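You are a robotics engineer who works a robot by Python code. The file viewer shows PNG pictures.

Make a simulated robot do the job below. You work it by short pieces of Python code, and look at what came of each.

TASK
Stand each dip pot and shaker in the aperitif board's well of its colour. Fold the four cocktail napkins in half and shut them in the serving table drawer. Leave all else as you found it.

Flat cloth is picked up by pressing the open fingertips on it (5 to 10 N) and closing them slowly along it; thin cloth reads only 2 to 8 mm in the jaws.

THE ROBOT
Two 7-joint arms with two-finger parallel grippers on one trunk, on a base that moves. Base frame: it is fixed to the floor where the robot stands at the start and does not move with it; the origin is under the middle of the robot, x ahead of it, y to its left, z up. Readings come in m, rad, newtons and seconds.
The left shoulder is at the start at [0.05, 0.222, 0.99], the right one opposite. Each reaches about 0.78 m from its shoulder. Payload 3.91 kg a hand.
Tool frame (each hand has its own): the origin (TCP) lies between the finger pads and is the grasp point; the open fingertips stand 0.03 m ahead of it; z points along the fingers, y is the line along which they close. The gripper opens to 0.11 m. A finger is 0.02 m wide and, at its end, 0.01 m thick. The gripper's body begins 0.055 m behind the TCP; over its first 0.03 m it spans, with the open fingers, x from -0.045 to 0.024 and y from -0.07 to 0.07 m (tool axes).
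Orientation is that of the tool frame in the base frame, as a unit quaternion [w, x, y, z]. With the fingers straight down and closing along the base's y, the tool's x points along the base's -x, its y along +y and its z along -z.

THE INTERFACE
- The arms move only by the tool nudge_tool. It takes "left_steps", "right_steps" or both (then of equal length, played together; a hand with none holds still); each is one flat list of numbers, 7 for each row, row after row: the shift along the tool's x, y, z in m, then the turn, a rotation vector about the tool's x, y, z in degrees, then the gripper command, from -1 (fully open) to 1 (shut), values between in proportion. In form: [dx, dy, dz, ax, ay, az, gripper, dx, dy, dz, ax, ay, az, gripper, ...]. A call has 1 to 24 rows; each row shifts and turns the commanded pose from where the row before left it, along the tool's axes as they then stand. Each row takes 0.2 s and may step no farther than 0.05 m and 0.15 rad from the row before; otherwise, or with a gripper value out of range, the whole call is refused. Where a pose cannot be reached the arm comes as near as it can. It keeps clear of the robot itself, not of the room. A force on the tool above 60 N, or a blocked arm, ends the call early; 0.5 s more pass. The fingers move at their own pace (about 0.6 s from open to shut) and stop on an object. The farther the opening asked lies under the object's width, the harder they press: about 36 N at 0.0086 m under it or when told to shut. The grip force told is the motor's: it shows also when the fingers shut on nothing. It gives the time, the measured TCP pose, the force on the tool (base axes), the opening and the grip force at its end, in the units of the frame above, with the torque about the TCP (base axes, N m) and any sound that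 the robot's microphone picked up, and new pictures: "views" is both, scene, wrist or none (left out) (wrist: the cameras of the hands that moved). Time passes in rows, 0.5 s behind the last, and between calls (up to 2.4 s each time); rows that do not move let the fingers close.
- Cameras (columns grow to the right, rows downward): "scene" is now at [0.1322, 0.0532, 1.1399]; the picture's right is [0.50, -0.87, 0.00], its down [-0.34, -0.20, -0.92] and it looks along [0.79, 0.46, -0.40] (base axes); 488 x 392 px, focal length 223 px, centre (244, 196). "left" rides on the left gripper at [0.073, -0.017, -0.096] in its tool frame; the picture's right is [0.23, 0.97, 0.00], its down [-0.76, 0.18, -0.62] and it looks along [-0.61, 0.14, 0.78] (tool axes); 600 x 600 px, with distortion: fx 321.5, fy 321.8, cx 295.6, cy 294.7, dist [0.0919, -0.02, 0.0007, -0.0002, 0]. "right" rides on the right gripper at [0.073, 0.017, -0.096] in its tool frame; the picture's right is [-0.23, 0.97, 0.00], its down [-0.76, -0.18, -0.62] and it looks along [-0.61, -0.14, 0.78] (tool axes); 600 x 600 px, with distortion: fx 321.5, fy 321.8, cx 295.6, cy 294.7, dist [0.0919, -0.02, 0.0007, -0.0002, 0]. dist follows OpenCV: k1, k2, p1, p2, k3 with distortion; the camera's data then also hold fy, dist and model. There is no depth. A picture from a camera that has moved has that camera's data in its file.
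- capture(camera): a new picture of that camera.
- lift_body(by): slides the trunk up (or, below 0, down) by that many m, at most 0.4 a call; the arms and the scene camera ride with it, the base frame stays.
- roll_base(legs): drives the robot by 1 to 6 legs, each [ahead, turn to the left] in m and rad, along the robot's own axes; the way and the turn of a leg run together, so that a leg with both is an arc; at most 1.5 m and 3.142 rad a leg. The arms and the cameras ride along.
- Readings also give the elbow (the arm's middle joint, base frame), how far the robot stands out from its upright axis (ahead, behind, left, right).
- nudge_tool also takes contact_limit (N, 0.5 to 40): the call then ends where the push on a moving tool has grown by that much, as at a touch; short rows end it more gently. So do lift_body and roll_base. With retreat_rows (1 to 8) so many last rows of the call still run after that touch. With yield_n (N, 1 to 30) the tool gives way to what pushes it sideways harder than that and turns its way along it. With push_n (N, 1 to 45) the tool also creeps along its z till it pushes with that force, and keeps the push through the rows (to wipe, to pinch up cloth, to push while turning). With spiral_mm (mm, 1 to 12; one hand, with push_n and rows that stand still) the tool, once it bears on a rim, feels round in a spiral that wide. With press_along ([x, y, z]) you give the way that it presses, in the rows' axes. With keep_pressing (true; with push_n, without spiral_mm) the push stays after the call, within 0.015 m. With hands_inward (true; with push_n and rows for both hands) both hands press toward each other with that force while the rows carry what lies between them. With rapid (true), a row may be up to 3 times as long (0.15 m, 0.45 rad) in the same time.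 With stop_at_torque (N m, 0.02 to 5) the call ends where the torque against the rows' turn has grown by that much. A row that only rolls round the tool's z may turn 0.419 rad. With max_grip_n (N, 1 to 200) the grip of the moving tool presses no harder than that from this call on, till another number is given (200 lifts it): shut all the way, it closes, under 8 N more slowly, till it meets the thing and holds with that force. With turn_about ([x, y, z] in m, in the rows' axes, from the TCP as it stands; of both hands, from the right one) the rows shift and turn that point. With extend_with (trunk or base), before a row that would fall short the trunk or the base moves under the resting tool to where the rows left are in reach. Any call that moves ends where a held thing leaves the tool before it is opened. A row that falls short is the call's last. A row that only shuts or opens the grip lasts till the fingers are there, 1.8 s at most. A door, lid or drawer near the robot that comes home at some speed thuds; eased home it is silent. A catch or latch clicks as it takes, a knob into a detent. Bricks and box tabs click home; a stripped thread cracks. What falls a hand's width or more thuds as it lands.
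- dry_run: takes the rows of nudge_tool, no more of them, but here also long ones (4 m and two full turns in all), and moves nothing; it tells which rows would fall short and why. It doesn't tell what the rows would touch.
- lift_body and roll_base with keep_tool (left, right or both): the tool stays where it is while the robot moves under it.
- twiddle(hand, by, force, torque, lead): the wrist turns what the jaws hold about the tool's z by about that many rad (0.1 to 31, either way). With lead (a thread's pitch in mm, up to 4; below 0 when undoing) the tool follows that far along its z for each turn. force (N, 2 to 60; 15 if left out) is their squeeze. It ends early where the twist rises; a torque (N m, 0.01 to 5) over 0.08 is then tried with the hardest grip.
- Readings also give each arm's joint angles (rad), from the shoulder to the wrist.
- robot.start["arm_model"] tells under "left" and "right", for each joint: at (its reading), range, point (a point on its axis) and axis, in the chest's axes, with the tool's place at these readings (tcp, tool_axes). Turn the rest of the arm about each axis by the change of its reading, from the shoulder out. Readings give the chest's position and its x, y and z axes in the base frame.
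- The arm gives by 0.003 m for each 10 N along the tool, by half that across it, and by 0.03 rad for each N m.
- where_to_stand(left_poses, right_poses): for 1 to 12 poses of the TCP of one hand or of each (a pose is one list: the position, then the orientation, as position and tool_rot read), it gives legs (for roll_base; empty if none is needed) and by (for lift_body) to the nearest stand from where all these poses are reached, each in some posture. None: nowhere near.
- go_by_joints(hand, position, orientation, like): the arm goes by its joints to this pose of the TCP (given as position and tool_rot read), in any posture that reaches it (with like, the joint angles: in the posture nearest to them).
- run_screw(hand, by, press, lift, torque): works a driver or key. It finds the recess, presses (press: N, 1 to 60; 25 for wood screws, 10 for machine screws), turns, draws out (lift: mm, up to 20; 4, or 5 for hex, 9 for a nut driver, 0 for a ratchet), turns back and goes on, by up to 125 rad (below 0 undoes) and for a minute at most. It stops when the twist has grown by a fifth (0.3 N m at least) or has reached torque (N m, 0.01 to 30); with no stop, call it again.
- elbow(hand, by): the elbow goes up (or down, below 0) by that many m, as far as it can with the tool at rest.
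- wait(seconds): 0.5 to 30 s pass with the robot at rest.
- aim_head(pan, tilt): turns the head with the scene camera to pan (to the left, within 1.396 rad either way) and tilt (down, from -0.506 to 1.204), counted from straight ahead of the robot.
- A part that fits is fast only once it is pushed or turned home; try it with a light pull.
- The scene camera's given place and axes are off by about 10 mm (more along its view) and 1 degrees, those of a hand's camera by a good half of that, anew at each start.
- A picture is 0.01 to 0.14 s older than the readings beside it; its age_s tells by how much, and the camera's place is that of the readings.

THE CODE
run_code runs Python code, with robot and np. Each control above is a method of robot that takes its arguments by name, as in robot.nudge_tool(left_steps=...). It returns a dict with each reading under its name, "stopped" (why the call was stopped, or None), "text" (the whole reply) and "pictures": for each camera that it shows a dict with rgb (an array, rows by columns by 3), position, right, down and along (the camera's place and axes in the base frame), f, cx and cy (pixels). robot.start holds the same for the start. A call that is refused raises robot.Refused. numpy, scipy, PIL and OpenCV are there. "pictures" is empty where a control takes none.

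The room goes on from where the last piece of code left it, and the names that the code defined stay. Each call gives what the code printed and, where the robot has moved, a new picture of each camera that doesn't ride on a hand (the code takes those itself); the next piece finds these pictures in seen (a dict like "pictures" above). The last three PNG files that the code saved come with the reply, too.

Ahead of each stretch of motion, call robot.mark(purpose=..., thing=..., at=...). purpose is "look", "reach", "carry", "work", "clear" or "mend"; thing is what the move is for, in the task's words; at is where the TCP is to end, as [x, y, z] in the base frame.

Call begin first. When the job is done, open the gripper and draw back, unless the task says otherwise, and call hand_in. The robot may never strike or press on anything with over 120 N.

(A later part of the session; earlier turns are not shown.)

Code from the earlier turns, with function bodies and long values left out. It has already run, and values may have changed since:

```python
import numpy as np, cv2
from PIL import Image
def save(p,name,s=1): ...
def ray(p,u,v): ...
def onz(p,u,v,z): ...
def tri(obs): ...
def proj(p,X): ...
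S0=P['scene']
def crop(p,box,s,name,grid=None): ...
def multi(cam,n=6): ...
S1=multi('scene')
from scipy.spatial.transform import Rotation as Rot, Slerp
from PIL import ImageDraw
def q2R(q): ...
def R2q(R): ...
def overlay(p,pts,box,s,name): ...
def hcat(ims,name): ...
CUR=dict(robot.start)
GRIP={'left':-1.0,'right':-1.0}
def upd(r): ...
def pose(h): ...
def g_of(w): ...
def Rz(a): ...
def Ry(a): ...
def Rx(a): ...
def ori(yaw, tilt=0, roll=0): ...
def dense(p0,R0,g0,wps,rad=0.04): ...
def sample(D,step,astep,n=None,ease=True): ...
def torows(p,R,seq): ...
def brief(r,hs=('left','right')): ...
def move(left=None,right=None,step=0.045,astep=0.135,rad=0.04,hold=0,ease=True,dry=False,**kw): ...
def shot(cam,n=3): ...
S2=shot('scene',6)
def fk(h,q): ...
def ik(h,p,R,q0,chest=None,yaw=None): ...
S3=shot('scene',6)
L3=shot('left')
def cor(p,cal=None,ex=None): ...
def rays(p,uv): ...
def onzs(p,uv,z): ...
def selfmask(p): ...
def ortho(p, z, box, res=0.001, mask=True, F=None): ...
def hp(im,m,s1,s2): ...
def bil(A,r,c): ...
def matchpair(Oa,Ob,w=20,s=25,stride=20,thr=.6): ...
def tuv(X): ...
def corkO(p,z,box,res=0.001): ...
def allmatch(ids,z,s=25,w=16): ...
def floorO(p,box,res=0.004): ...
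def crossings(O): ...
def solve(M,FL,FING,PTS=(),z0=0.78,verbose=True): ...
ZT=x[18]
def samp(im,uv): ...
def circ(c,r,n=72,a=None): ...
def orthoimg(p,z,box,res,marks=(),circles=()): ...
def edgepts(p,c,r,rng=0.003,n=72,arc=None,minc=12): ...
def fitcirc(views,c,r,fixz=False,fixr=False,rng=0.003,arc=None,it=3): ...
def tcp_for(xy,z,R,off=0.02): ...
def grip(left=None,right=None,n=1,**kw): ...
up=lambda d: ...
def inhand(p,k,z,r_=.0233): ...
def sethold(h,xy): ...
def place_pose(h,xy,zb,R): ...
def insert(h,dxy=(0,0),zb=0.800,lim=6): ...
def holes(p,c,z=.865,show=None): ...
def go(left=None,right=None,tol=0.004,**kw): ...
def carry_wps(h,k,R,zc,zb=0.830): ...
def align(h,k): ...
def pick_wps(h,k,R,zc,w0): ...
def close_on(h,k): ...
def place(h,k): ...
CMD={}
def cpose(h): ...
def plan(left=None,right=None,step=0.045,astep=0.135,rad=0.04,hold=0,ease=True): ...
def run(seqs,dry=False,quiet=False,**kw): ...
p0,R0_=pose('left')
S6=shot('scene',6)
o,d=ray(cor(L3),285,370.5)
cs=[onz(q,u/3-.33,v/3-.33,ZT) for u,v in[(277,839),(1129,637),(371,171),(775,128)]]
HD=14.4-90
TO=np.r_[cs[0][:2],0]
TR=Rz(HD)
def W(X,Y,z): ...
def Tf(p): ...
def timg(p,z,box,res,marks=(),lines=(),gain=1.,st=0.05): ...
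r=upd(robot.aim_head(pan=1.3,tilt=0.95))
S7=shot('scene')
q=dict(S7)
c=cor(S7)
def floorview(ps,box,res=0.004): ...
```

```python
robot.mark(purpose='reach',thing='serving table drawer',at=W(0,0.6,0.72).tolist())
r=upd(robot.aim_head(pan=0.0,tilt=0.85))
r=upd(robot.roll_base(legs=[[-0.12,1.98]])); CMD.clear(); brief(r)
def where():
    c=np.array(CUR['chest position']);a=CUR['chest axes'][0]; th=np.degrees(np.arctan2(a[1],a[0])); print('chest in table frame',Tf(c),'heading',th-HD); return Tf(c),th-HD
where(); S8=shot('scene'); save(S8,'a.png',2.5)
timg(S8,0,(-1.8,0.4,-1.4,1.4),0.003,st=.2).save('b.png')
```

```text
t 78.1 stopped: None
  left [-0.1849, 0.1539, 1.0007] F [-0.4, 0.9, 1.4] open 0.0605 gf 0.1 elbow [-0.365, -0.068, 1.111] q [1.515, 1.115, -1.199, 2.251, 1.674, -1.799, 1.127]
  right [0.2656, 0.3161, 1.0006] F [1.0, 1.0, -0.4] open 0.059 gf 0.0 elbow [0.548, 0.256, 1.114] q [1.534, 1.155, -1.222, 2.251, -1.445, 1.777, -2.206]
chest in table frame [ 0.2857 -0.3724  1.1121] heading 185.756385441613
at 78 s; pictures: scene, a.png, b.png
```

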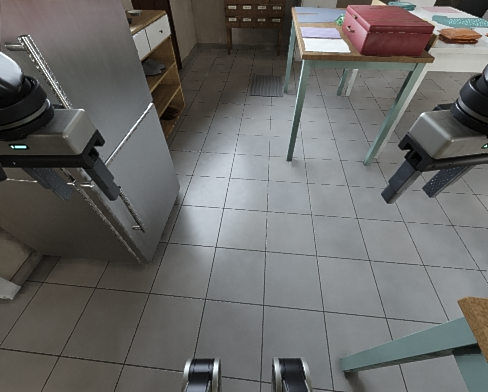

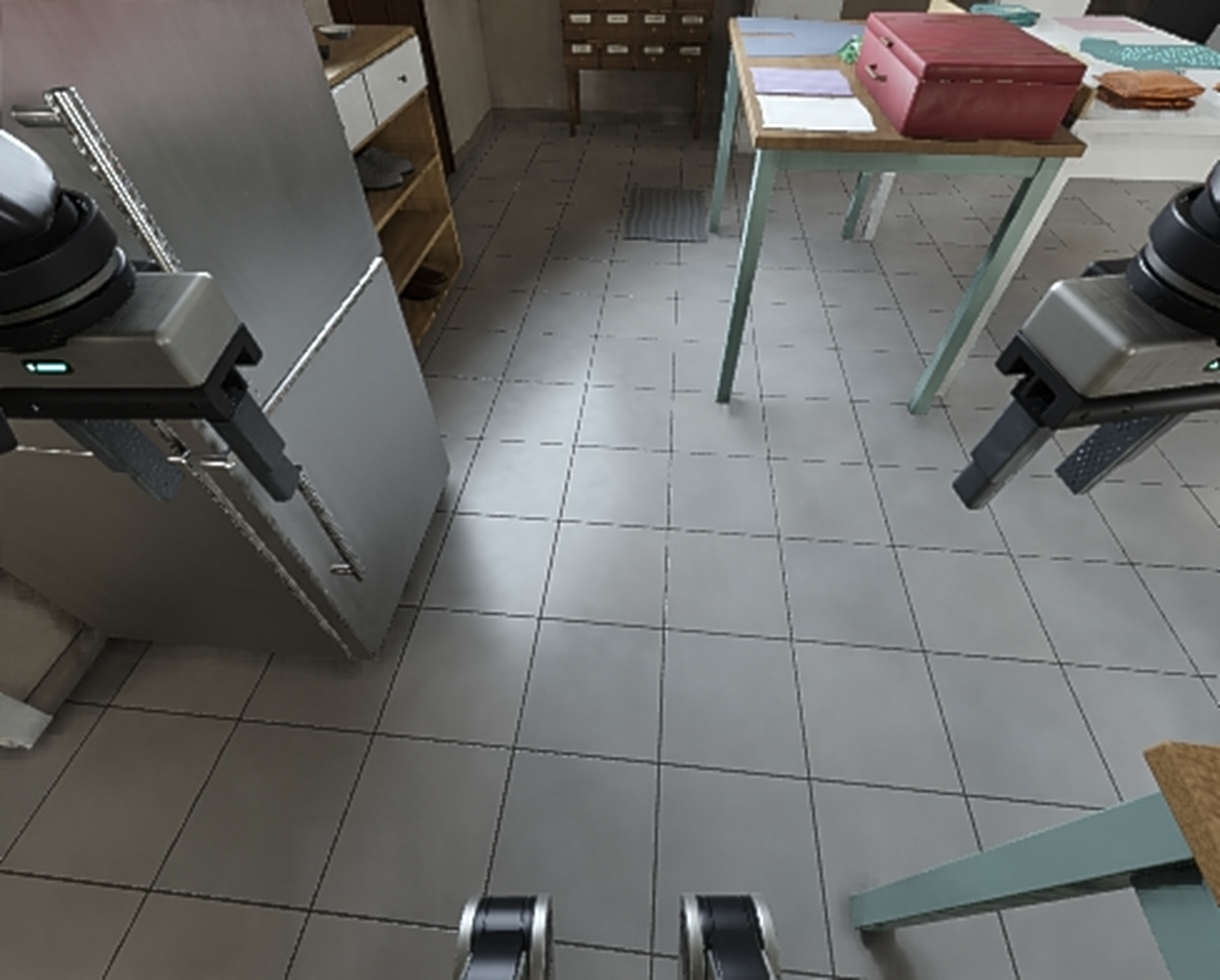

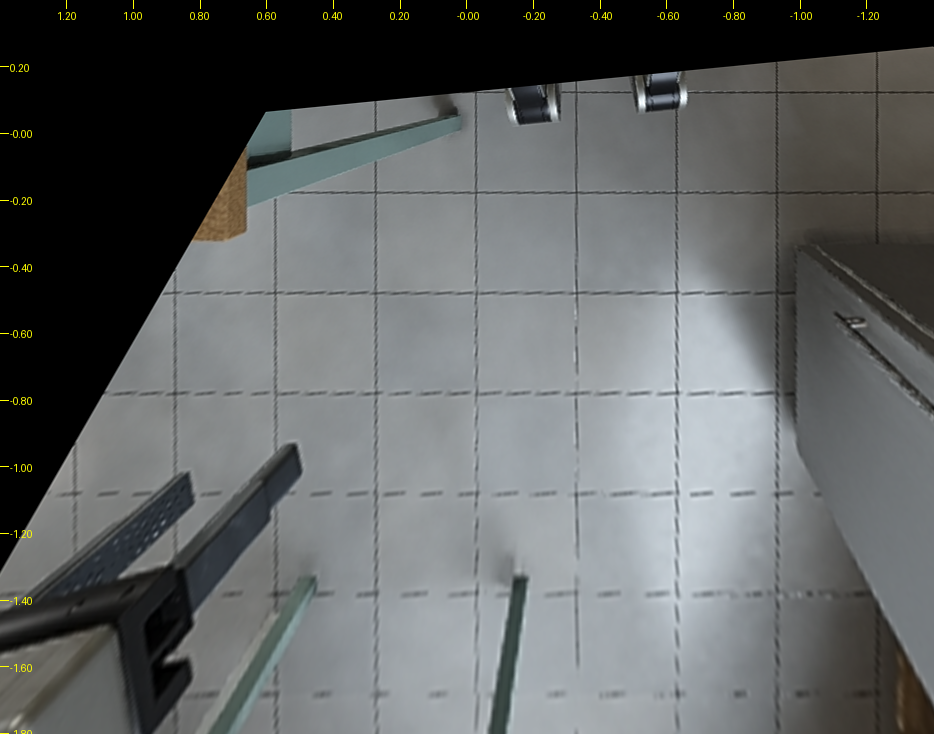

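```python
def body(a,l,z):
    c=np.array(CUR['chest position']);A_=np.array(CUR['chest axes']); return np.r_[(c+a*A_[0]+l*A_[1])[:2],z]
def hdg(): a=CUR['chest axes'][0]; return np.degrees(np.arctan2(a[1],a[0]))
def inbody(p): return np.array(CUR['chest axes'])@(np.array(p)-np.r_[CUR['chest position'][:2],0])
def simlegs(legs,pts):
    c,th=where(); x=c[:2].copy(); th=np.radians(th); out=[]
    for d,a in legs:
        for i in range(40):
            x=x+d/40*np.array([np.cos(th+a/80),np.sin(th+a/80)]); th+=a/40
            out.append([x+np.array([[np.cos(th),-np.sin(th)],[np.sin(th),np.cos(th)]])@np.array(p[:2]) for p in pts])
        print(' ->',x,np.degrees(th))
    return np.array(out)
r=go(left=[(body(0.40,0.11,1.0),ori(hdg()-10,5))],tol=.006)
e=inbody(CUR['left_elbow']); print('elbow',e,r['stands out'])
legs=[[0.29,-0.16],[1.088,-1.512],[0.16,0],[0.125,-1.571]]
o=simlegs(legs,[(0,0),e,inbody(CUR['right_elbow'])])
print('corner',np.linalg.norm(o[:,0],axis=1).min(),'fridge handle',np.linalg.norm(o[:,1]-[-.39,-.905],axis=1).min(),'elbow minY',o[o[:,1,0]<-.3,1,1].min(),'maxY',o[:,1,1].max(),'minX',o[:,1,0].min())
```

```text
5 rows every row is in reach
t 79.4 stopped: None
  left [-0.0857, 0.2498, 1.0003] F [-0.6, 1.4, 0.3] open 0.0605 gf 0.2 elbow [-0.307, 0.063, 1.126] q [1.604, 0.63, -1.347, 1.958, 1.609, -1.752, 1.159]
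  > left joints allow a turn about the tool's z of: [4.014, -1.745]
   left 5 rows; err mm [0.2 0.4 0.3] deg 0.34
elbow [0.3011 0.3822 1.1259] [0.44, 0.29, 0.44, 0.55]
chest in table frame [ 0.2856 -0.3722  1.1132] heading 185.76373852323394
 -> [-0.004  -0.3782] 176.59641380114076
 -> [-0.6809  0.3406] 89.96519517736051
 -> [-0.6808  0.5006] 89.96519517736051
 -> [-0.6012  0.5801] -0.04647443769174089
corner 0.37735644094876764 fridge handle 0.17478515657007104 elbow minY -0.7468765628927079 maxY 1.051778885635205 minX -1.1035227262463383
at 79 s; pictures: scene
```

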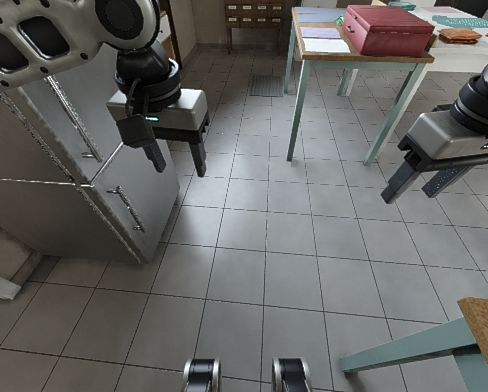

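```python
r=upd(robot.roll_base(legs=[[0.29,-0.16],[1.088,-1.512]])); CMD.clear(); brief(r,[])
c,th=where(); assert not r['stopped']
# straight, then an arc that ends square to the table
t=np.radians(th); A_=np.array([[np.cos(t),np.sin(t)],[np.sin(t),1-np.cos(t)]])
s_,R_=np.linalg.solve(A_,np.array([-0.60,0.58])-c[:2]); print(s_,R_)
save(r['pictures']['scene'],'a.png',2)
```

```text
t 86.5 stopped: None
  > cut short: leg 2
chest in table frame [-0.6316  0.3288  1.1132] heading 85.30063329725625
0.2411420882643212 0.011854010437242487
at 86 s; pictures: scene, a.png
```

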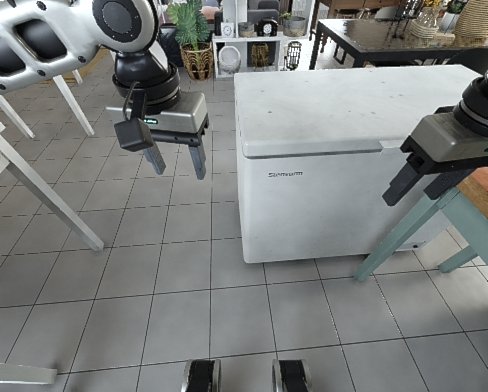

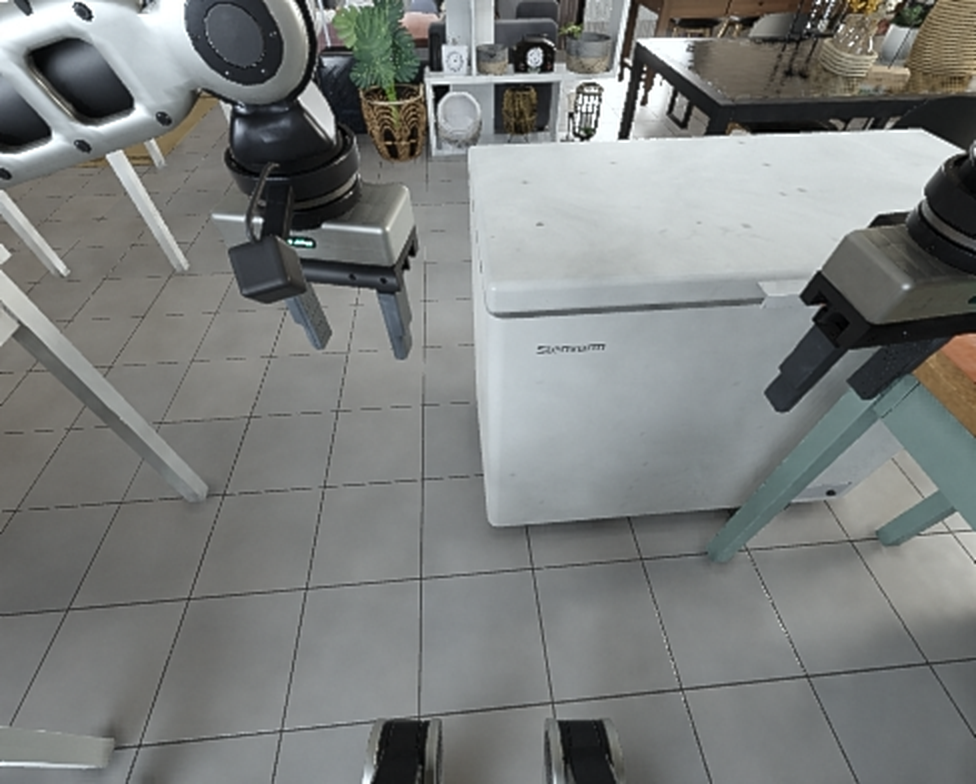

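```python
print(r['text'])
r=upd(robot.roll_base(legs=[[0.2,0],[0.06,-np.radians(85.3)]])); CMD.clear(); brief(r,[])
c,th=where(); S9=shot('scene',6); save(S9,'a.png',3)
```

```text
time_s: 86.5
left_position: [0.9817, 1.1508, 0.9994]
left_tool_rot: [0.044, 0.004, 0.999, -0.001]
left_wrist_force: [1.5, 0.9, 1.5]
left_wrist_torque: [-0.22, 0.3, -0.01]
left_opening: 0.0605
left_finger_force: 0.1
left_joint angles: [1.6, 0.634, -1.346, 1.963, 1.606, -1.749, 1.15]
left_elbow: [0.839, 1.403, 1.125]
right_position: [0.9835, 0.7922, 1.0006]
right_tool_rot: [0.039, -0.168, 0.985, 0.008]
right_wrist_force: [1.9, 0.2, -1.2]
right_wrist_torque: [-0.2, 0.21, 0.08]
right_opening: 0.059
right_finger_force: 0.1
right_joint angles: [1.515, 1.157, -1.203, 2.255, -1.45, 1.78, -2.208]
right_elbow: [0.873, 0.526, 1.113]
trunk travel left (down, up): [-0.355, 0.127]
robot x, y, heading: [0.6037, 0.9758, 0.168]
stands out: [0.44, 0.29, 0.45, 0.55]
chest position: [0.6062, 0.9746, 1.1132]
chest axes: [[0.9857, 0.1685, 0.0001], [-0.1685, 0.9857, -0.0001], [-0.0001, 0.0001, 1.0]]
head pan, tilt: [0.0, 0.85]
cut short: leg 2
t 91.5 stopped: None
chest in table frame [-0.5747  0.5675  1.1131] heading 1.3470733211699013
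at 91 s; pictures: scene, a.png
```

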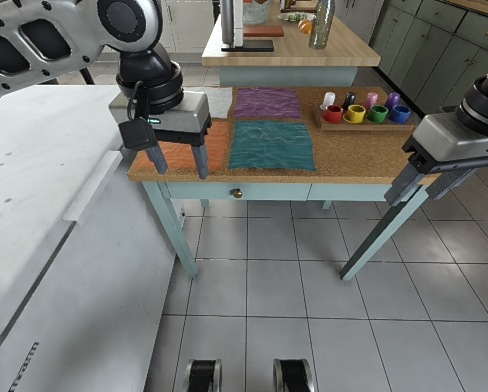

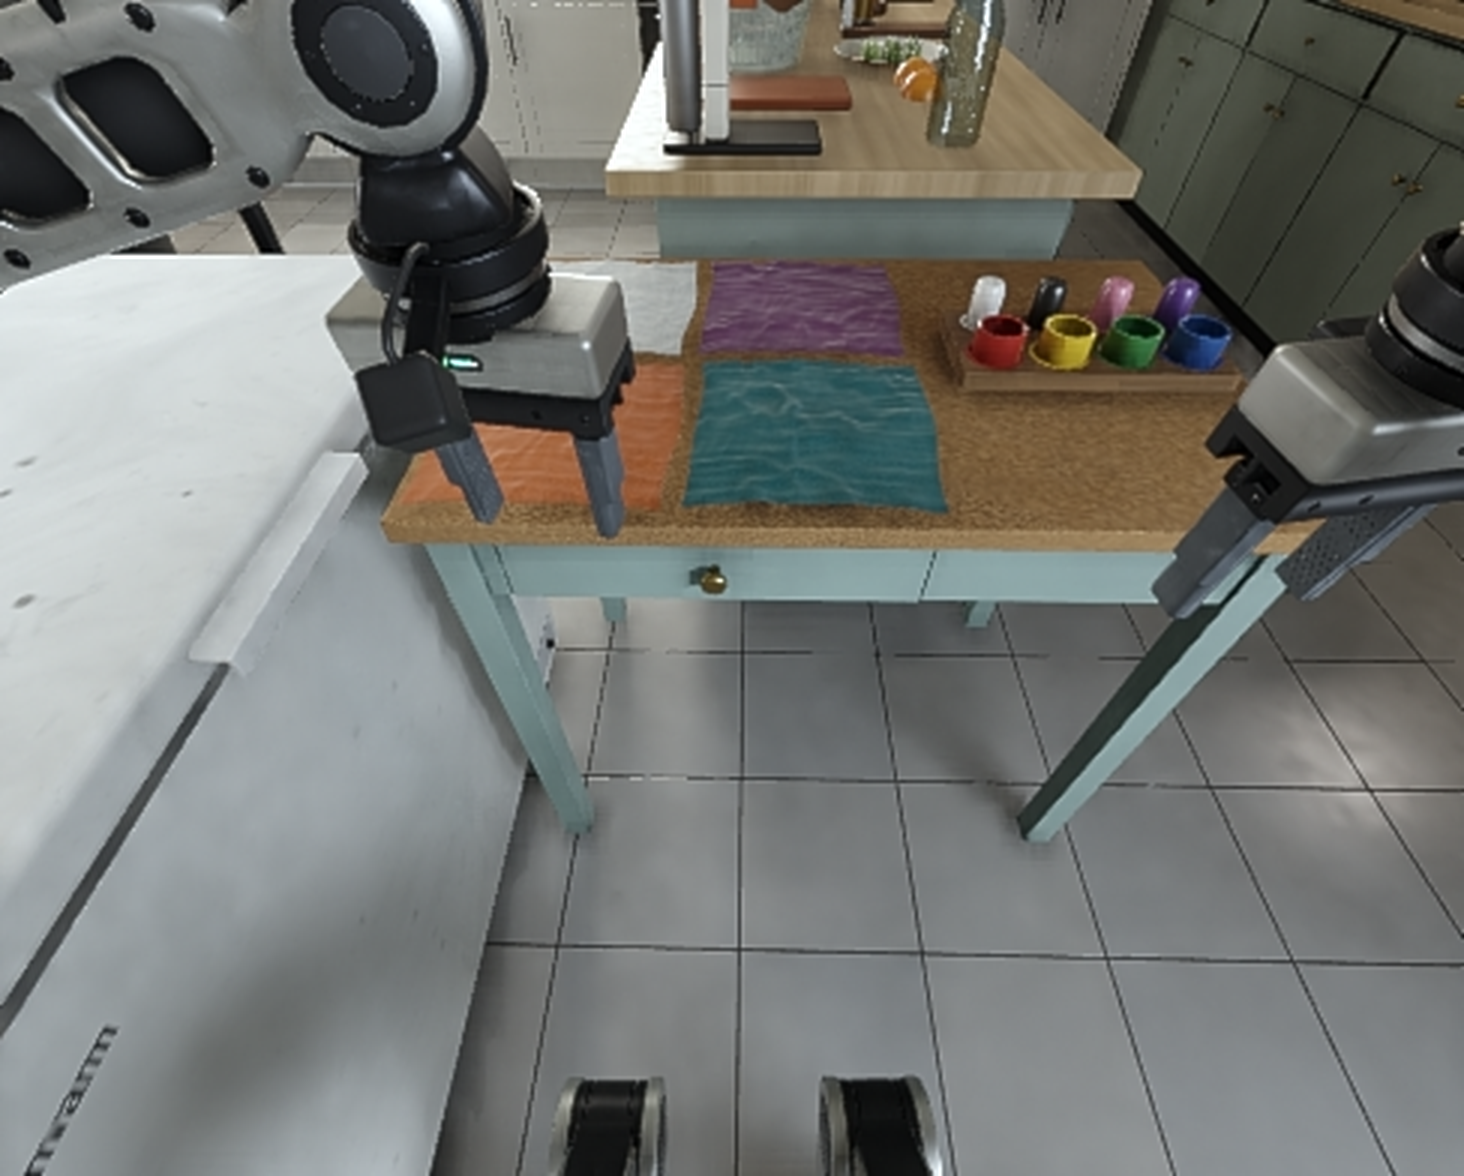

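```python
crop(S9,(120,160,340,215),7,'a.png',10)
timg(S9,ZT,(-.1,.62,-.05,1.0),.0008).save('b.png')
def onX(p,u,v,X):
    o,d=ray(cor(p),u,v); o=Tf(o); d=TR.T@d; return o+d*(X-o[0])/d[0]
for X in(0.015,0.025,0.035):
    print(X,[onX(S9,u/3-.33,v/3-.33,X) for u,v in[(512,596),(921,601),(934,552),(712,570)]])
print([onX(S9,u/3-.33,v/3-.33,0) for u,v in[(383,520),(388,542),(800,527),(800,548)]])
X_,e=tri([(cor(S9),713/3-.33,581/3-.33),(cor(L3),283.5,371)]); print('knob',Tf(X_),e)
print([Tf(onz(cor(S9),u/3,v/3,0)) for u,v in[(568,832),(590,832),(1030,842),(1050,842),(440,1170),(525,765)]])
print([Tf(onz(cor(S9),u/3,v/3,.876)) for u,v in[(363,453),(235,662),(10,1000),(360,420)]])
```

```text
0.015 [array([0.015 , 0.8241, 0.6763]), array([0.015 , 0.3853, 0.6773]), array([0.015 , 0.3881, 0.752 ]), array([0.015 , 0.6071, 0.7218])]
0.025 [array([0.025 , 0.8295, 0.6645]), array([0.025 , 0.3812, 0.6655]), array([0.025 , 0.384 , 0.7418]), array([0.025 , 0.6078, 0.7109])]
0.035 [array([0.035 , 0.8349, 0.6526]), array([0.035 , 0.3771, 0.6536]), array([0.035 , 0.38  , 0.7316]), array([0.035 , 0.6085, 0.7001])]
[array([-0.    ,  0.9091,  0.8005]), array([0.    , 0.9158, 0.7717]), array([0.    , 0.5235, 0.7979]), array([0.    , 0.5215, 0.7705])]
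knob [-0.0003  0.6049  0.7202] [np.float64(0.0014235524256783981), np.float64(0.0014235524256782657)]
[array([0.0167, 0.8904, 0.    ]), array([0.0175, 0.8498, 0.    ]), array([0.0147, 0.0453, 0.    ]), array([0.0154, 0.009 , 0.    ]), array([-0.4554,  0.982 ,  0.    ]), array([0.1478, 0.9995, 0.    ])]
[array([0.0003, 0.8951, 0.876 ]), array([-0.2123,  0.8947,  0.876 ]), array([-0.3969,  0.9025,  0.876 ]), array([0.047 , 0.9158, 0.876 ])]
at 91 s; pictures: a.png, b.png
```

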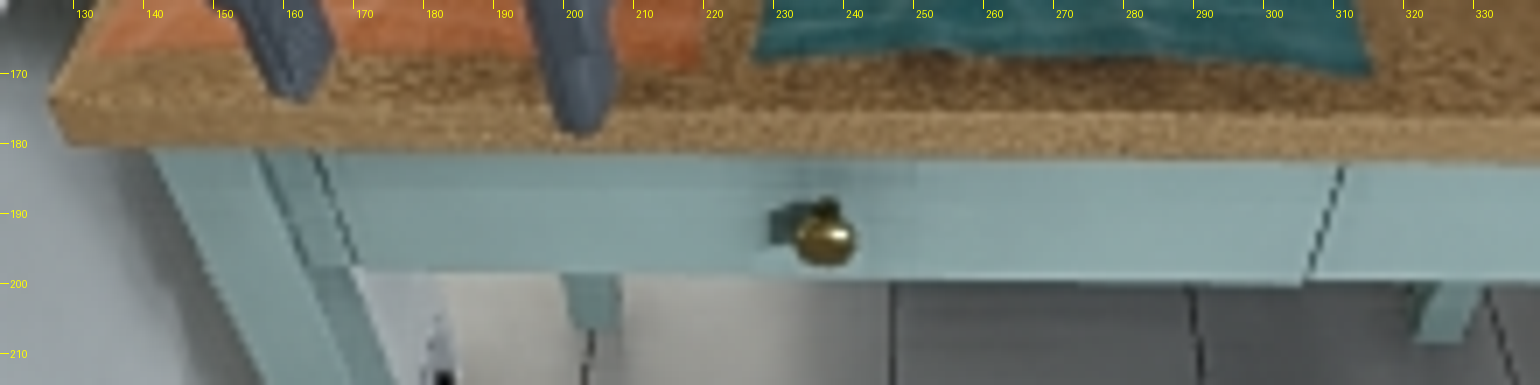

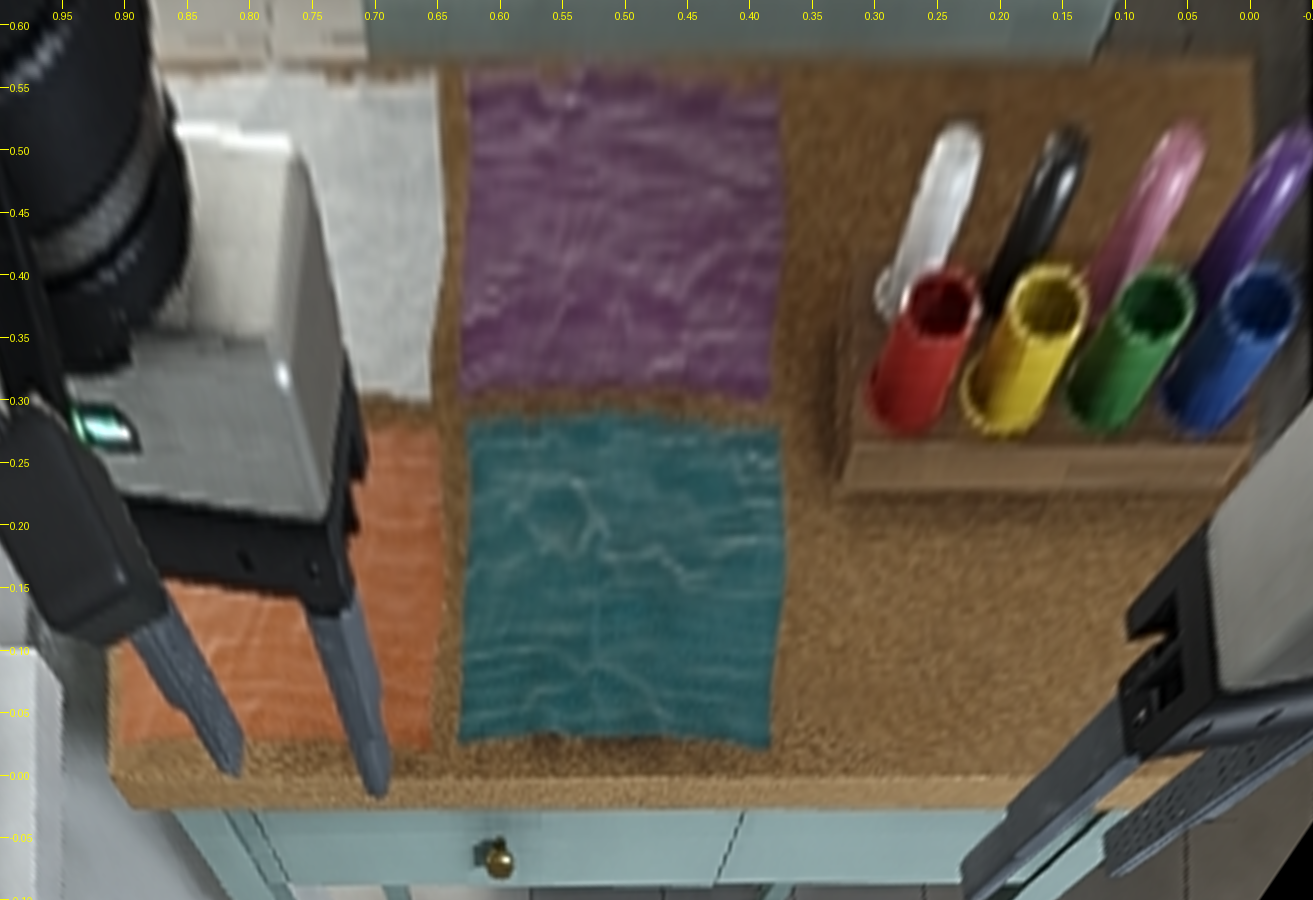

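```python
def To(yaw=0,tilt=0,roll=0): return ori(HD+yaw,tilt,roll)
KN=W(-0.002,0.604,0.72)
Rk=To(0,48); gk=KN-Rk[:,2]*0.018
def track(h,wps,q0,chest=None,yaw=None,start=None,n=8,show=True):
    p0,R0_=start if start is not None else pose(h); q=np.array(q0,float)
    for w in wps:
        sl=Slerp([0,1],Rot.from_matrix([R0_,w[1]])); worst=0
        for s in np.linspace(0,1,n+1)[1:]:
            q,e1,e2,pts=ik(h,p0+(w[0]-p0)*s,sl(s).as_matrix(),q,chest,yaw); worst=max(worst,e1+e2*.2)
        p0,R0_=w[0],w[1]
        if show: print(h,np.round(Tf(w[0]),3),'q',np.round(q,2),'err',round(worst,4),'elbow',np.round(Tf(pts[3]),2))
    return q
back=TR@np.array([-0.24,0,0])
q=track('right',[(gk-Rk[:,2]*.07,Rk),(gk,Rk),(gk+back,Rk)],CUR['right_joint angles'])
ch=W(-0.40,0.62,1.11)
for q0 in([1.45,.5,-1.5,1.4,-1.7,1.5,2.4],[1.45,.5,-1.5,1.4,1.4,-1.5,-0.7]):
    track('right',[(W(.15,.41,.83),To(90)),(W(.15,.68,.83),To(90)),(W(-.14,.505,.72),To(90))],q0,ch,HD,start=(W(.15,.41,.9),To(90)))
track('right',[(W(.15,.41,.83),To(-90)),(W(.15,.68,.83),To(-90)),(W(-.14,.505,.72),To(-90))],[1.45,.5,-1.5,1.4,-1.7,1.5,-.8],ch,HD,start=(W(.15,.41,.9),To(-90)))
track('left',[(W(.15,.61,.83),To(-90)),(W(.15,.88,.83),To(-90)),(W(-.14,.705,.72),To(-90))],[1.45,.5,-1.5,1.4,1.4,-1.5,-.4],ch,HD,start=(W(.15,.61,.9),To(-90)))
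d=move(right=[(gk-Rk[:,2]*.07,Rk,g_of(.055)),(gk,Rk),(gk+back,Rk)],left=[(body(.42,.16,1.02),To(-90),g_of(.04))],dry=True)
print(tri([(cor(S9),365/3,456/3),(cor(S3),413/3,122/3),(cor(S2),443/3,66/3)]))
```

```text
right [-0.067  0.604  0.779] q [ 1.2   0.13 -1.82  1.51 -2.81  1.32 -1.38] err 0.0 elbow [-0.24  0.33  1.  ]
right [-0.015  0.604  0.732] q [ 1.15  0.03 -1.87  1.16 -2.81  1.07 -1.42] err 0.0 elbow [-0.25  0.36  0.99]
right [-0.255  0.604  0.732] q [ 1.18 -0.08 -2.24  1.86 -2.81  1.71 -0.81] err 0.0 elbow [-0.25  0.39  0.99]
right [0.15 0.41 0.83] q [ 1.37  0.56 -1.53  1.18 -1.7   1.45  2.2 ] err 0.0 elbow [-0.09  0.26  1.06]
right [0.15 0.68 0.83] q [ 1.39 -0.3  -1.54  0.42 -1.72  1.44  2.3 ] err 0.0001 elbow [-0.08  0.51  1.06]
right [-0.14   0.505  0.72 ] q [ 0.61  0.69 -1.36  2.17 -2.41  1.61  2.95] err 0.0 elbow [-0.21  0.22  0.91]
right [0.15 0.41 0.83] q [ 1.36  0.56 -1.52  1.18  1.43 -1.45 -0.94] err 0.0 elbow [-0.09  0.26  1.06]
right [0.15 0.68 0.83] q [ 1.38 -0.3  -1.53  0.42  1.41 -1.45 -0.84] err 0.0001 elbow [-0.08  0.5   1.06]
right [-0.14   0.505  0.72 ] q [ 1.06  0.68 -1.84  2.17  0.89 -1.35  0.06] err 0.0 elbow [-0.14  0.23  0.99]
right [0.15 0.41 0.83] q [ 1.37  0.56 -1.53  1.18 -1.71  1.45 -0.94] err 0.0 elbow [-0.09  0.26  1.06]
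right [0.15 0.68 0.83] q [ 1.38 -0.3  -1.54  0.42 -1.72  1.44 -0.84] err 0.0001 elbow [-0.08  0.51  1.06]
right [-0.14   0.505  0.72 ] q [ 1.07  0.67 -1.85  2.17 -2.25  1.34  0.06] err 0.0 elbow [-0.14  0.23  0.99]
left [0.15 0.61 0.83] q [ 1.38 -0.05 -1.54  0.76  1.41 -1.46 -0.75] err 0.0001 elbow [-0.06  0.81  1.05]
left [0.15 0.88 0.83] q [ 1.36  0.65 -1.52  1.18  1.45 -1.44 -1.04] err 0.0 elbow [-0.11  1.01  1.06]
left [-0.14   0.705  0.72 ] q [ 0.98  0.58 -1.75  2.12  0.88 -1.43  0.07] err 0.0 elbow [-0.14  0.99  0.96]
16 rows every row is in reach
(array([1.3743, 0.4505, 0.8336]), [np.float64(0.011038756260638298), np.float64(0.0057685610352828254), np.float64(0.005304069969516858)])
at 91 s; pictures: scene
```

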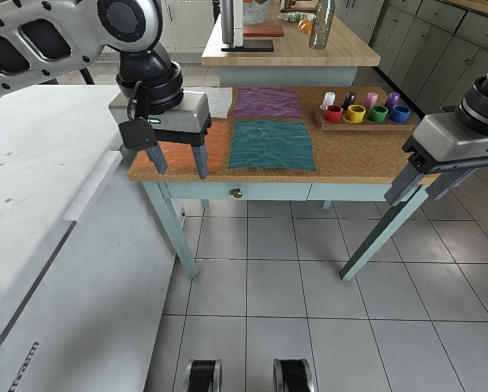

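```python
robot.mark(purpose='reach',thing='serving table drawer knob',at=gk.tolist())
r=go(right=[(gk-Rk[:,2]*.06,Rk,g_of(.055))],left=[(body(.42,.16,1.02),To(-90),g_of(.04))],tol=.006)
R10=shot('right');L10=shot('left');S10=shot('scene')
save(R10,'a.png',1.5);save(L10,'b.png',1.5); print(proj(cor(R10),KN)*1.5)
```

```text
12 rows every row is in reach
t 94.4 stopped: None
  left [1.1201, 0.6181, 1.0205] F [-1.4, -1.5, 1.5] open 0.0396 gf 0.0 elbow [1.319, 0.816, 1.141] q [1.674, 0.726, -1.374, 1.833, 1.717, -1.803, -0.457]
  right [1.0156, 0.4902, 0.7728] F [-0.5, -1.1, -1.7] open 0.0559 gf 0.1 elbow [0.713, 0.6, 1.004] q [1.22, 0.113, -1.866, 1.47, -2.791, 1.286, -1.353]
  > left joints allow a turn about the tool's z of: [2.443, -3.491]
  > right joints allow a turn about the tool's z of: [4.363, -2.094]
   left 12 rows; err mm [0.5 0.  0.5] deg 0.35
   right 12 rows; err mm [0.7 0.8 0.6] deg 0.14
[[452.1764 307.4356]]
at 94 s; pictures: scene, a.png, b.png
```

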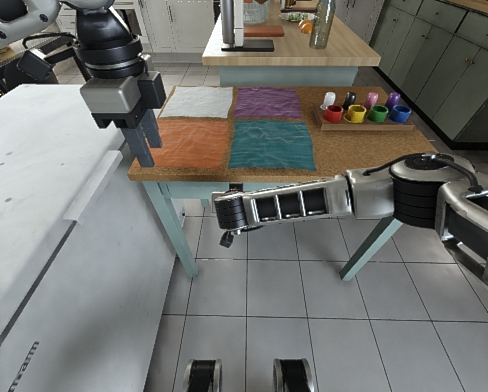

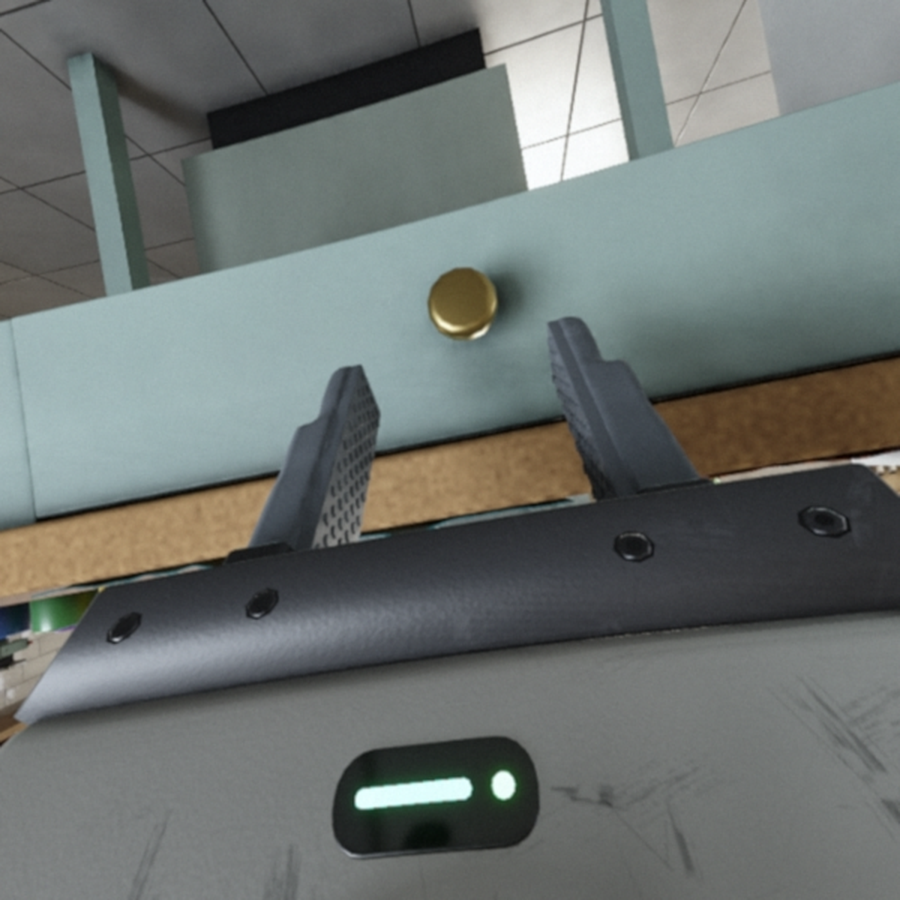

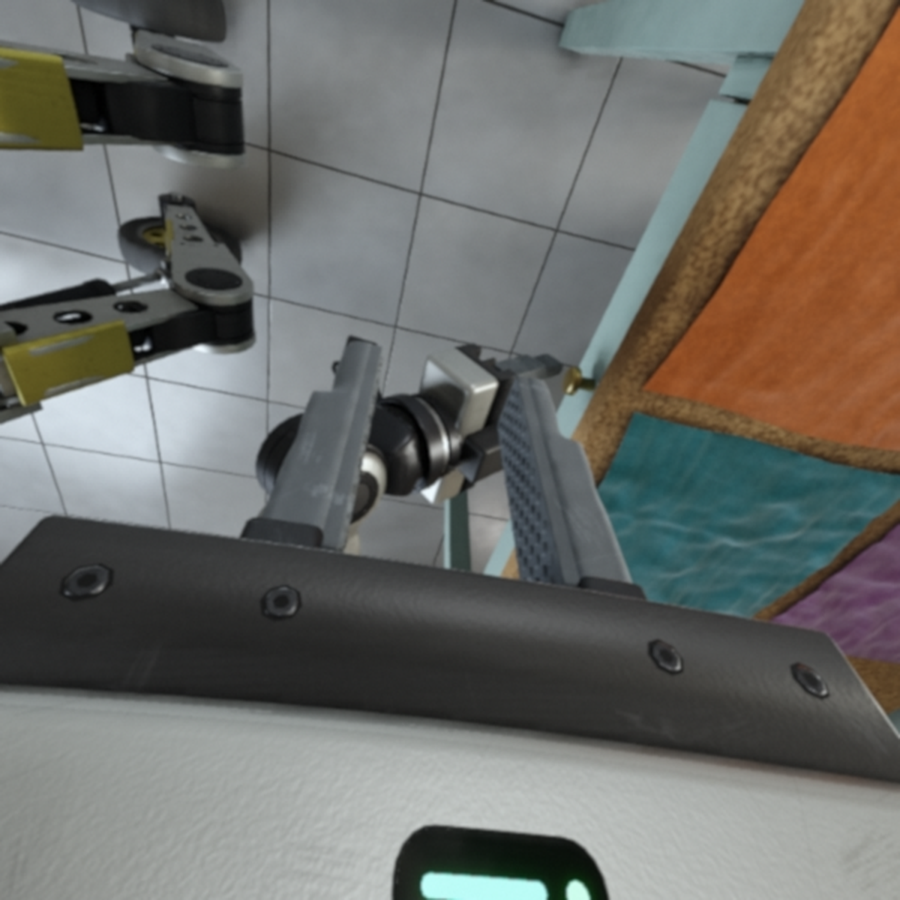

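```python
X_,e=tri([(cor(S9),713/3-.33,582/3-.33),(cor(R10),462.5/1.5-.17,302/1.5-.17),(cor(L10),572/1.5,381/1.5)]); print('knob',Tf(X_),e, 69/1.5/321.5*np.linalg.norm(X_-cor(R10)['position']))
print('stem foot',Tf(tri([(cor(S9),237.5,189),(cor(L10),593/1.5,384/1.5)])[0]))
for a,b in[((242,115),(203,360)),((252,322),(292,360))]:
    K_,e=tri([(cor(L10),a[0]/1.5,a[1]/1.5),(cor(S10),*b)]); print('knee',inbody(K_),e)
o,d=ray(cor(L10),132/1.5,350/1.5); o=inbody(o); d=np.array(CUR['chest axes'])@d; print('thigh',o+d*(-.14-o[1])/d[1])
o,d=ray(cor(L10),15/1.5,395/1.5); o=inbody(o); d=np.array(CUR['chest axes'])@d; print('thigh',o+d*(-.14-o[1])/d[1])
print(inbody(onz(cor(L10),180/1.5,245/1.5,0.1)),inbody(onz(cor(L10),240/1.5,245/1.5,0.1)))
Y_,e=tri([(cor(S9),921/3-.33,601/3-.33),(cor(R10),11/1.5,320/1.5)]); print('front corner',Tf(Y_),e)
crop(L10,(350,230,420,280),12,'a.png',10)
```

```text
knob [-0.0001  0.6069  0.7185] [np.float64(0.0018018901929305882), np.float64(0.001343259845698498), np.float64(0.0009975254187331603)] 0.028531773965203074
stem foot [0.0216 0.6066 0.7163]
knee [0.1925 0.1228 0.4388] [np.float64(0.0001681060531593404), np.float64(0.00016810605315918257)]
knee [ 0.1919 -0.1304  0.4398] [np.float64(0.00047463266582029474), np.float64(0.0004746326658200802)]
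thigh [ 0.0842 -0.14    0.5569]
thigh [ 0.0322 -0.14    0.678 ]
[-0.0432 -0.1809  0.1   ] [ 0.0702 -0.153   0.1   ]
front corner [0.0256 0.3823 0.6673] [np.float64(0.0018727481670365517), np.float64(0.0018727481670366597)]
at 94 s; pictures: a.png
```

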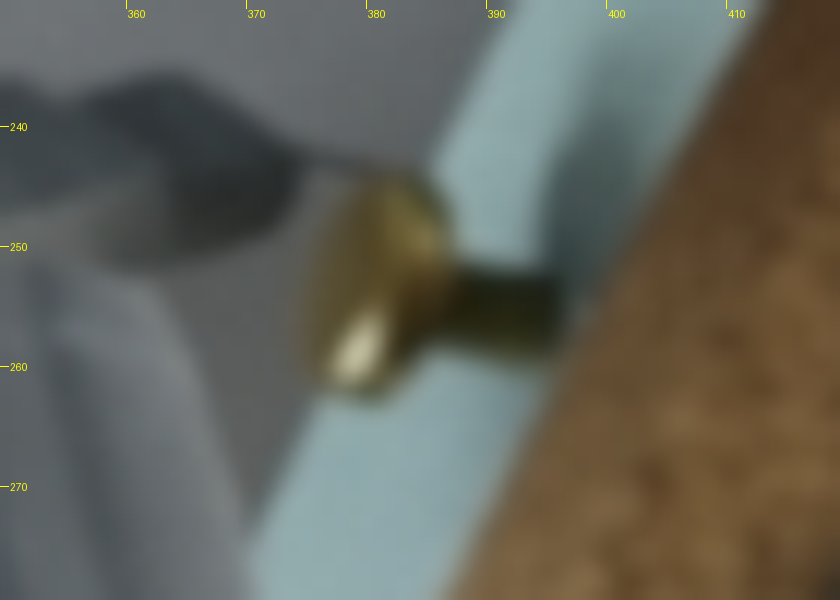

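```python
KN=W(0.0005,0.6068,0.7185); gk=KN-Rk[:,2]*0.019
robot.mark(purpose='reach',thing='serving table drawer knob',at=gk.tolist())
r=go(right=[(gk,Rk,g_of(.048))],step=.022)
r=grip(right=0.0); print(r['right_opening'])
assert 0.02<r['right_opening']<0.035
robot.mark(purpose='work',thing='serving table drawer',at=(gk+TR@np.array([-0.235,0,0])).tolist())
r=move(right=[(gk+TR@np.array([-0.2,0,0]),Rk)],step=.02,yield_n=10)
print(Tf(pose('right')[0]),TR.T@np.array(r['right_wrist_force']))
S11=shot('scene');save(S11,'a.png',3);L11=shot('left');save(L11,'b.png',1.5)
```

```text
3 rows every row is in reach
t 95.6 stopped: None
  right [1.0297, 0.4454, 0.7319] F [-1.6, -1.6, 0.1] open 0.047 gf 0.0 elbow [0.748, 0.61, 1.005] q [1.227, -0.01, -2.004, 1.133, -2.714, 1.035, -1.323]
  > right joints allow a turn about the tool's z of: [4.363, -1.92]
   right 3 rows; err mm [0.5 0.2 0.7] deg 0.14
t 96.5 stopped: None
  right [1.0301, 0.4454, 0.7321] F [1.1, -1.6, 0.0] open 0.0274 gf 35.9 elbow [0.748, 0.61, 1.005] q [1.227, -0.01, -2.004, 1.134, -2.716, 1.033, -1.323]
  > right joints allow a turn about the tool's z of: [4.363, -1.92]
0.0274
t 99.3 stopped: None
  right [0.9825, 0.6315, 0.7319] F [8.1, -14.9, -1.7] open 0.0274 gf 36.0 elbow [0.736, 0.617, 0.981] q [1.147, 0.016, -2.124, 1.763, -2.892, 1.607, -0.976]
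  > right joints allow a turn about the tool's z of: [3.84, -2.443]
   right 12 rows; err mm [ 3.1 -7.4  0.7] deg 0.93
[-0.2057  0.6079  0.7319] [16.4463  4.14   -1.7   ]
at 99 s; pictures: scene, a.png, b.png
```

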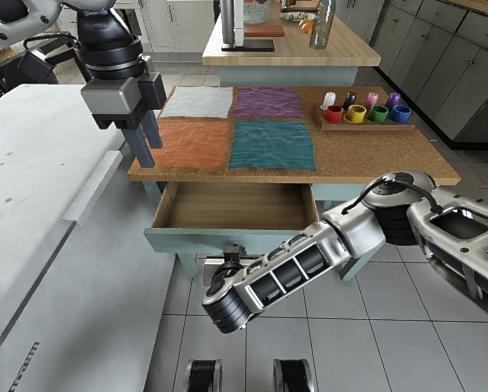

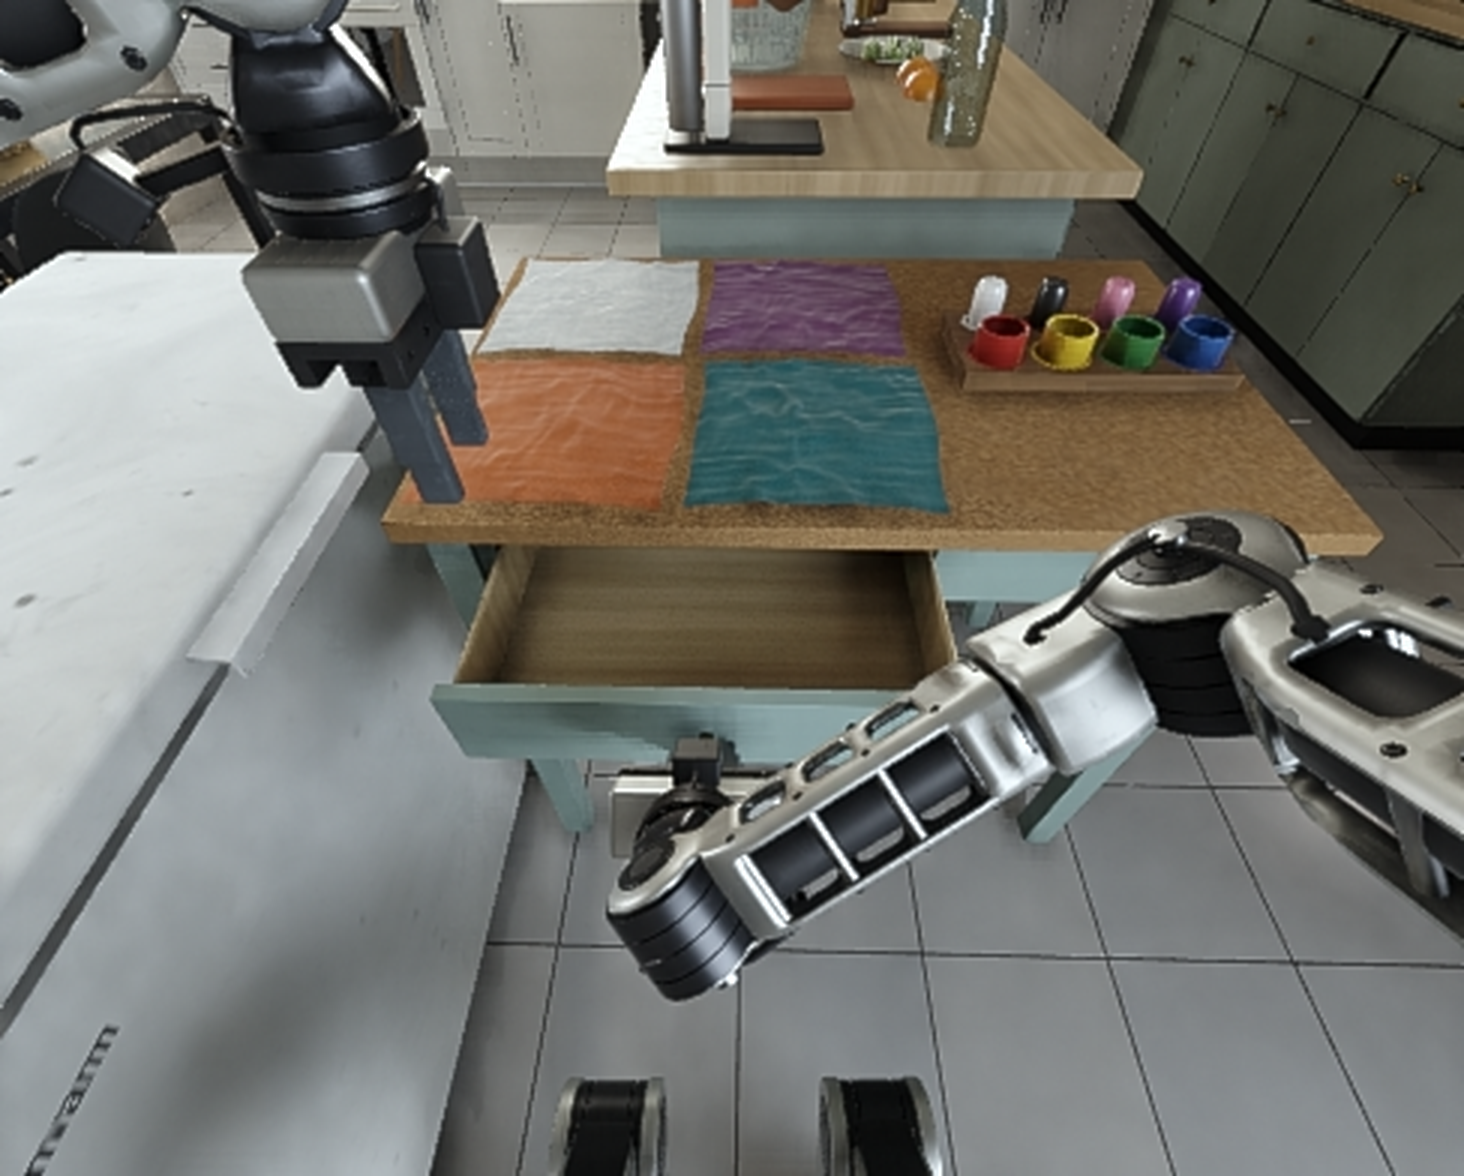

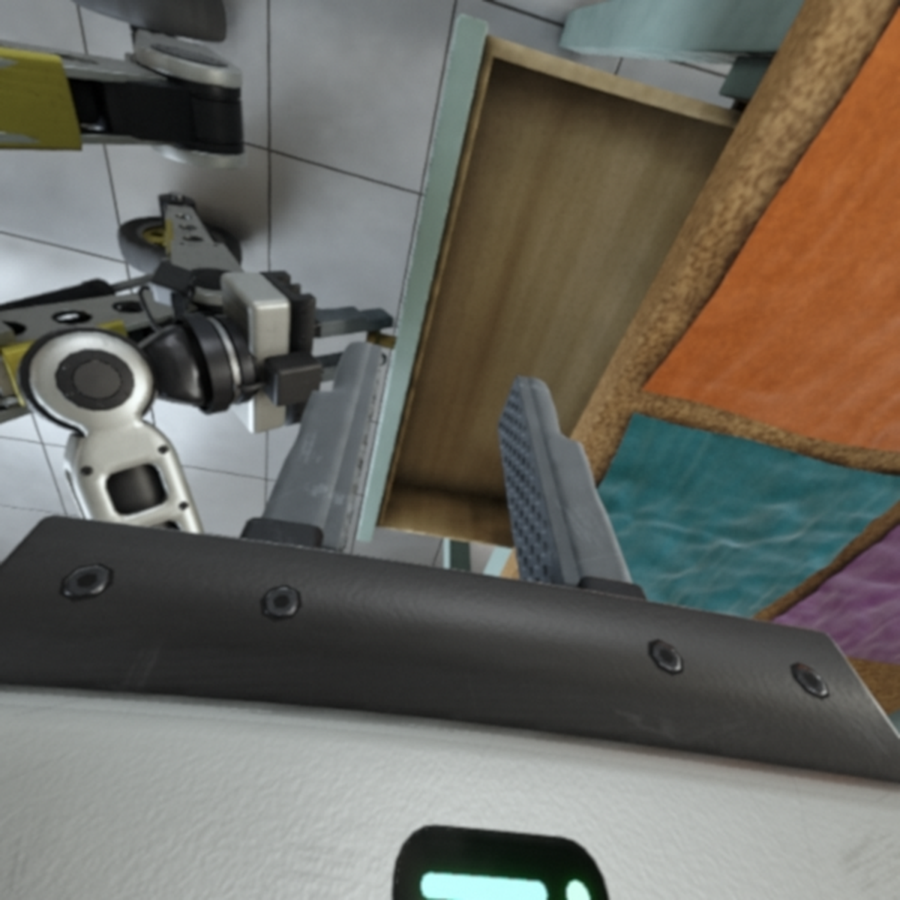

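```python
def T2(obs): X_,e=tri([(cor(p),u,v) for p,u,v in obs]); return Tf(X_),np.round(np.array(e)*1000,1)
print('front top left outer',T2([(S11,431/3-.3,697/3-.3),(L11,459/1.5,14/1.5)]))
print('front top left inner',T2([(S11,436/3-.3,685/3-.3),(L11,489/1.5,22/1.5)]))
def onY(p,u,v,Y):
    o,d=ray(cor(p),u,v); o=Tf(o); d=TR.T@d; return o+d*(Y-o[1])/d[1]
for Y in(0.395,0.405,0.415):
    print(Y,'floor edge',onY(S11,903/3,560/3,Y),onY(S11,915/3,660/3,Y),onY(L11,392/1.5,487/1.5,Y),onY(L11,490/1.5,497/1.5,Y),'top',onY(L11,380/1.5,523/1.5,Y),onY(S11,926/3,560/3,Y))
for Y in(0.80,0.81,0.82): print(Y,'floor',onY(S11,533/3,560/3,Y),onY(S11,500/3,670/3,Y),'top',onY(S11,500/3,560/3,Y),onY(S11,462/3,680/3,Y))
hcat([timg(S11,.68,(-.25,.1,.3,.9),.0008),timg(L11,.68,(-.25,.1,.3,.9),.0008)],'a.png')
hcat([timg(S11,.755,(-.25,.1,.3,.9),.0008),timg(L11,.755,(-.25,.1,.3,.9),.0008)],'b.png')
```

```text
front top left outer (array([-0.1704,  0.8242,  0.7679]), array([2.5, 2.5]))
front top left inner (array([-0.1546,  0.8261,  0.7618]), array([1.3, 1.3]))
0.395 floor edge [0.0761 0.395  0.6749] [-0.0429  0.395   0.6493] [-0.1408  0.395   0.6847] [-0.013   0.395   0.6713] top [-0.1492  0.395   0.7452] [0.0106 0.395  0.7441]
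0.405 floor edge [0.047  0.405  0.7054] [-0.0654  0.405   0.6813] [-0.1417  0.405   0.6949] [-0.0169  0.405   0.6819] top [-0.1498  0.405   0.754 ] [-0.0148  0.405   0.7708]
0.415 floor edge [0.0179 0.415  0.736 ] [-0.0878  0.415   0.7132] [-0.1425  0.415   0.7052] [-0.0208  0.415   0.6925] top [-0.1505  0.415   0.7629] [-0.0403  0.415   0.7975]
0.8 floor [0.04   0.8    0.7049] [-0.1012  0.8     0.7053] top [-0.0268  0.8     0.7755] [-0.1549  0.8     0.7705]
0.81 floor [0.0617 0.81   0.6817] [-0.0858  0.81    0.6822] top [-0.0081  0.81    0.7555] [-0.1419  0.81    0.7503]
0.82 floor [0.0833 0.82   0.6586] [-0.0704  0.82    0.6591] top [0.0106 0.82   0.7355] [-0.1288  0.82    0.73  ]
at 99 s; pictures: a.png, b.png
```

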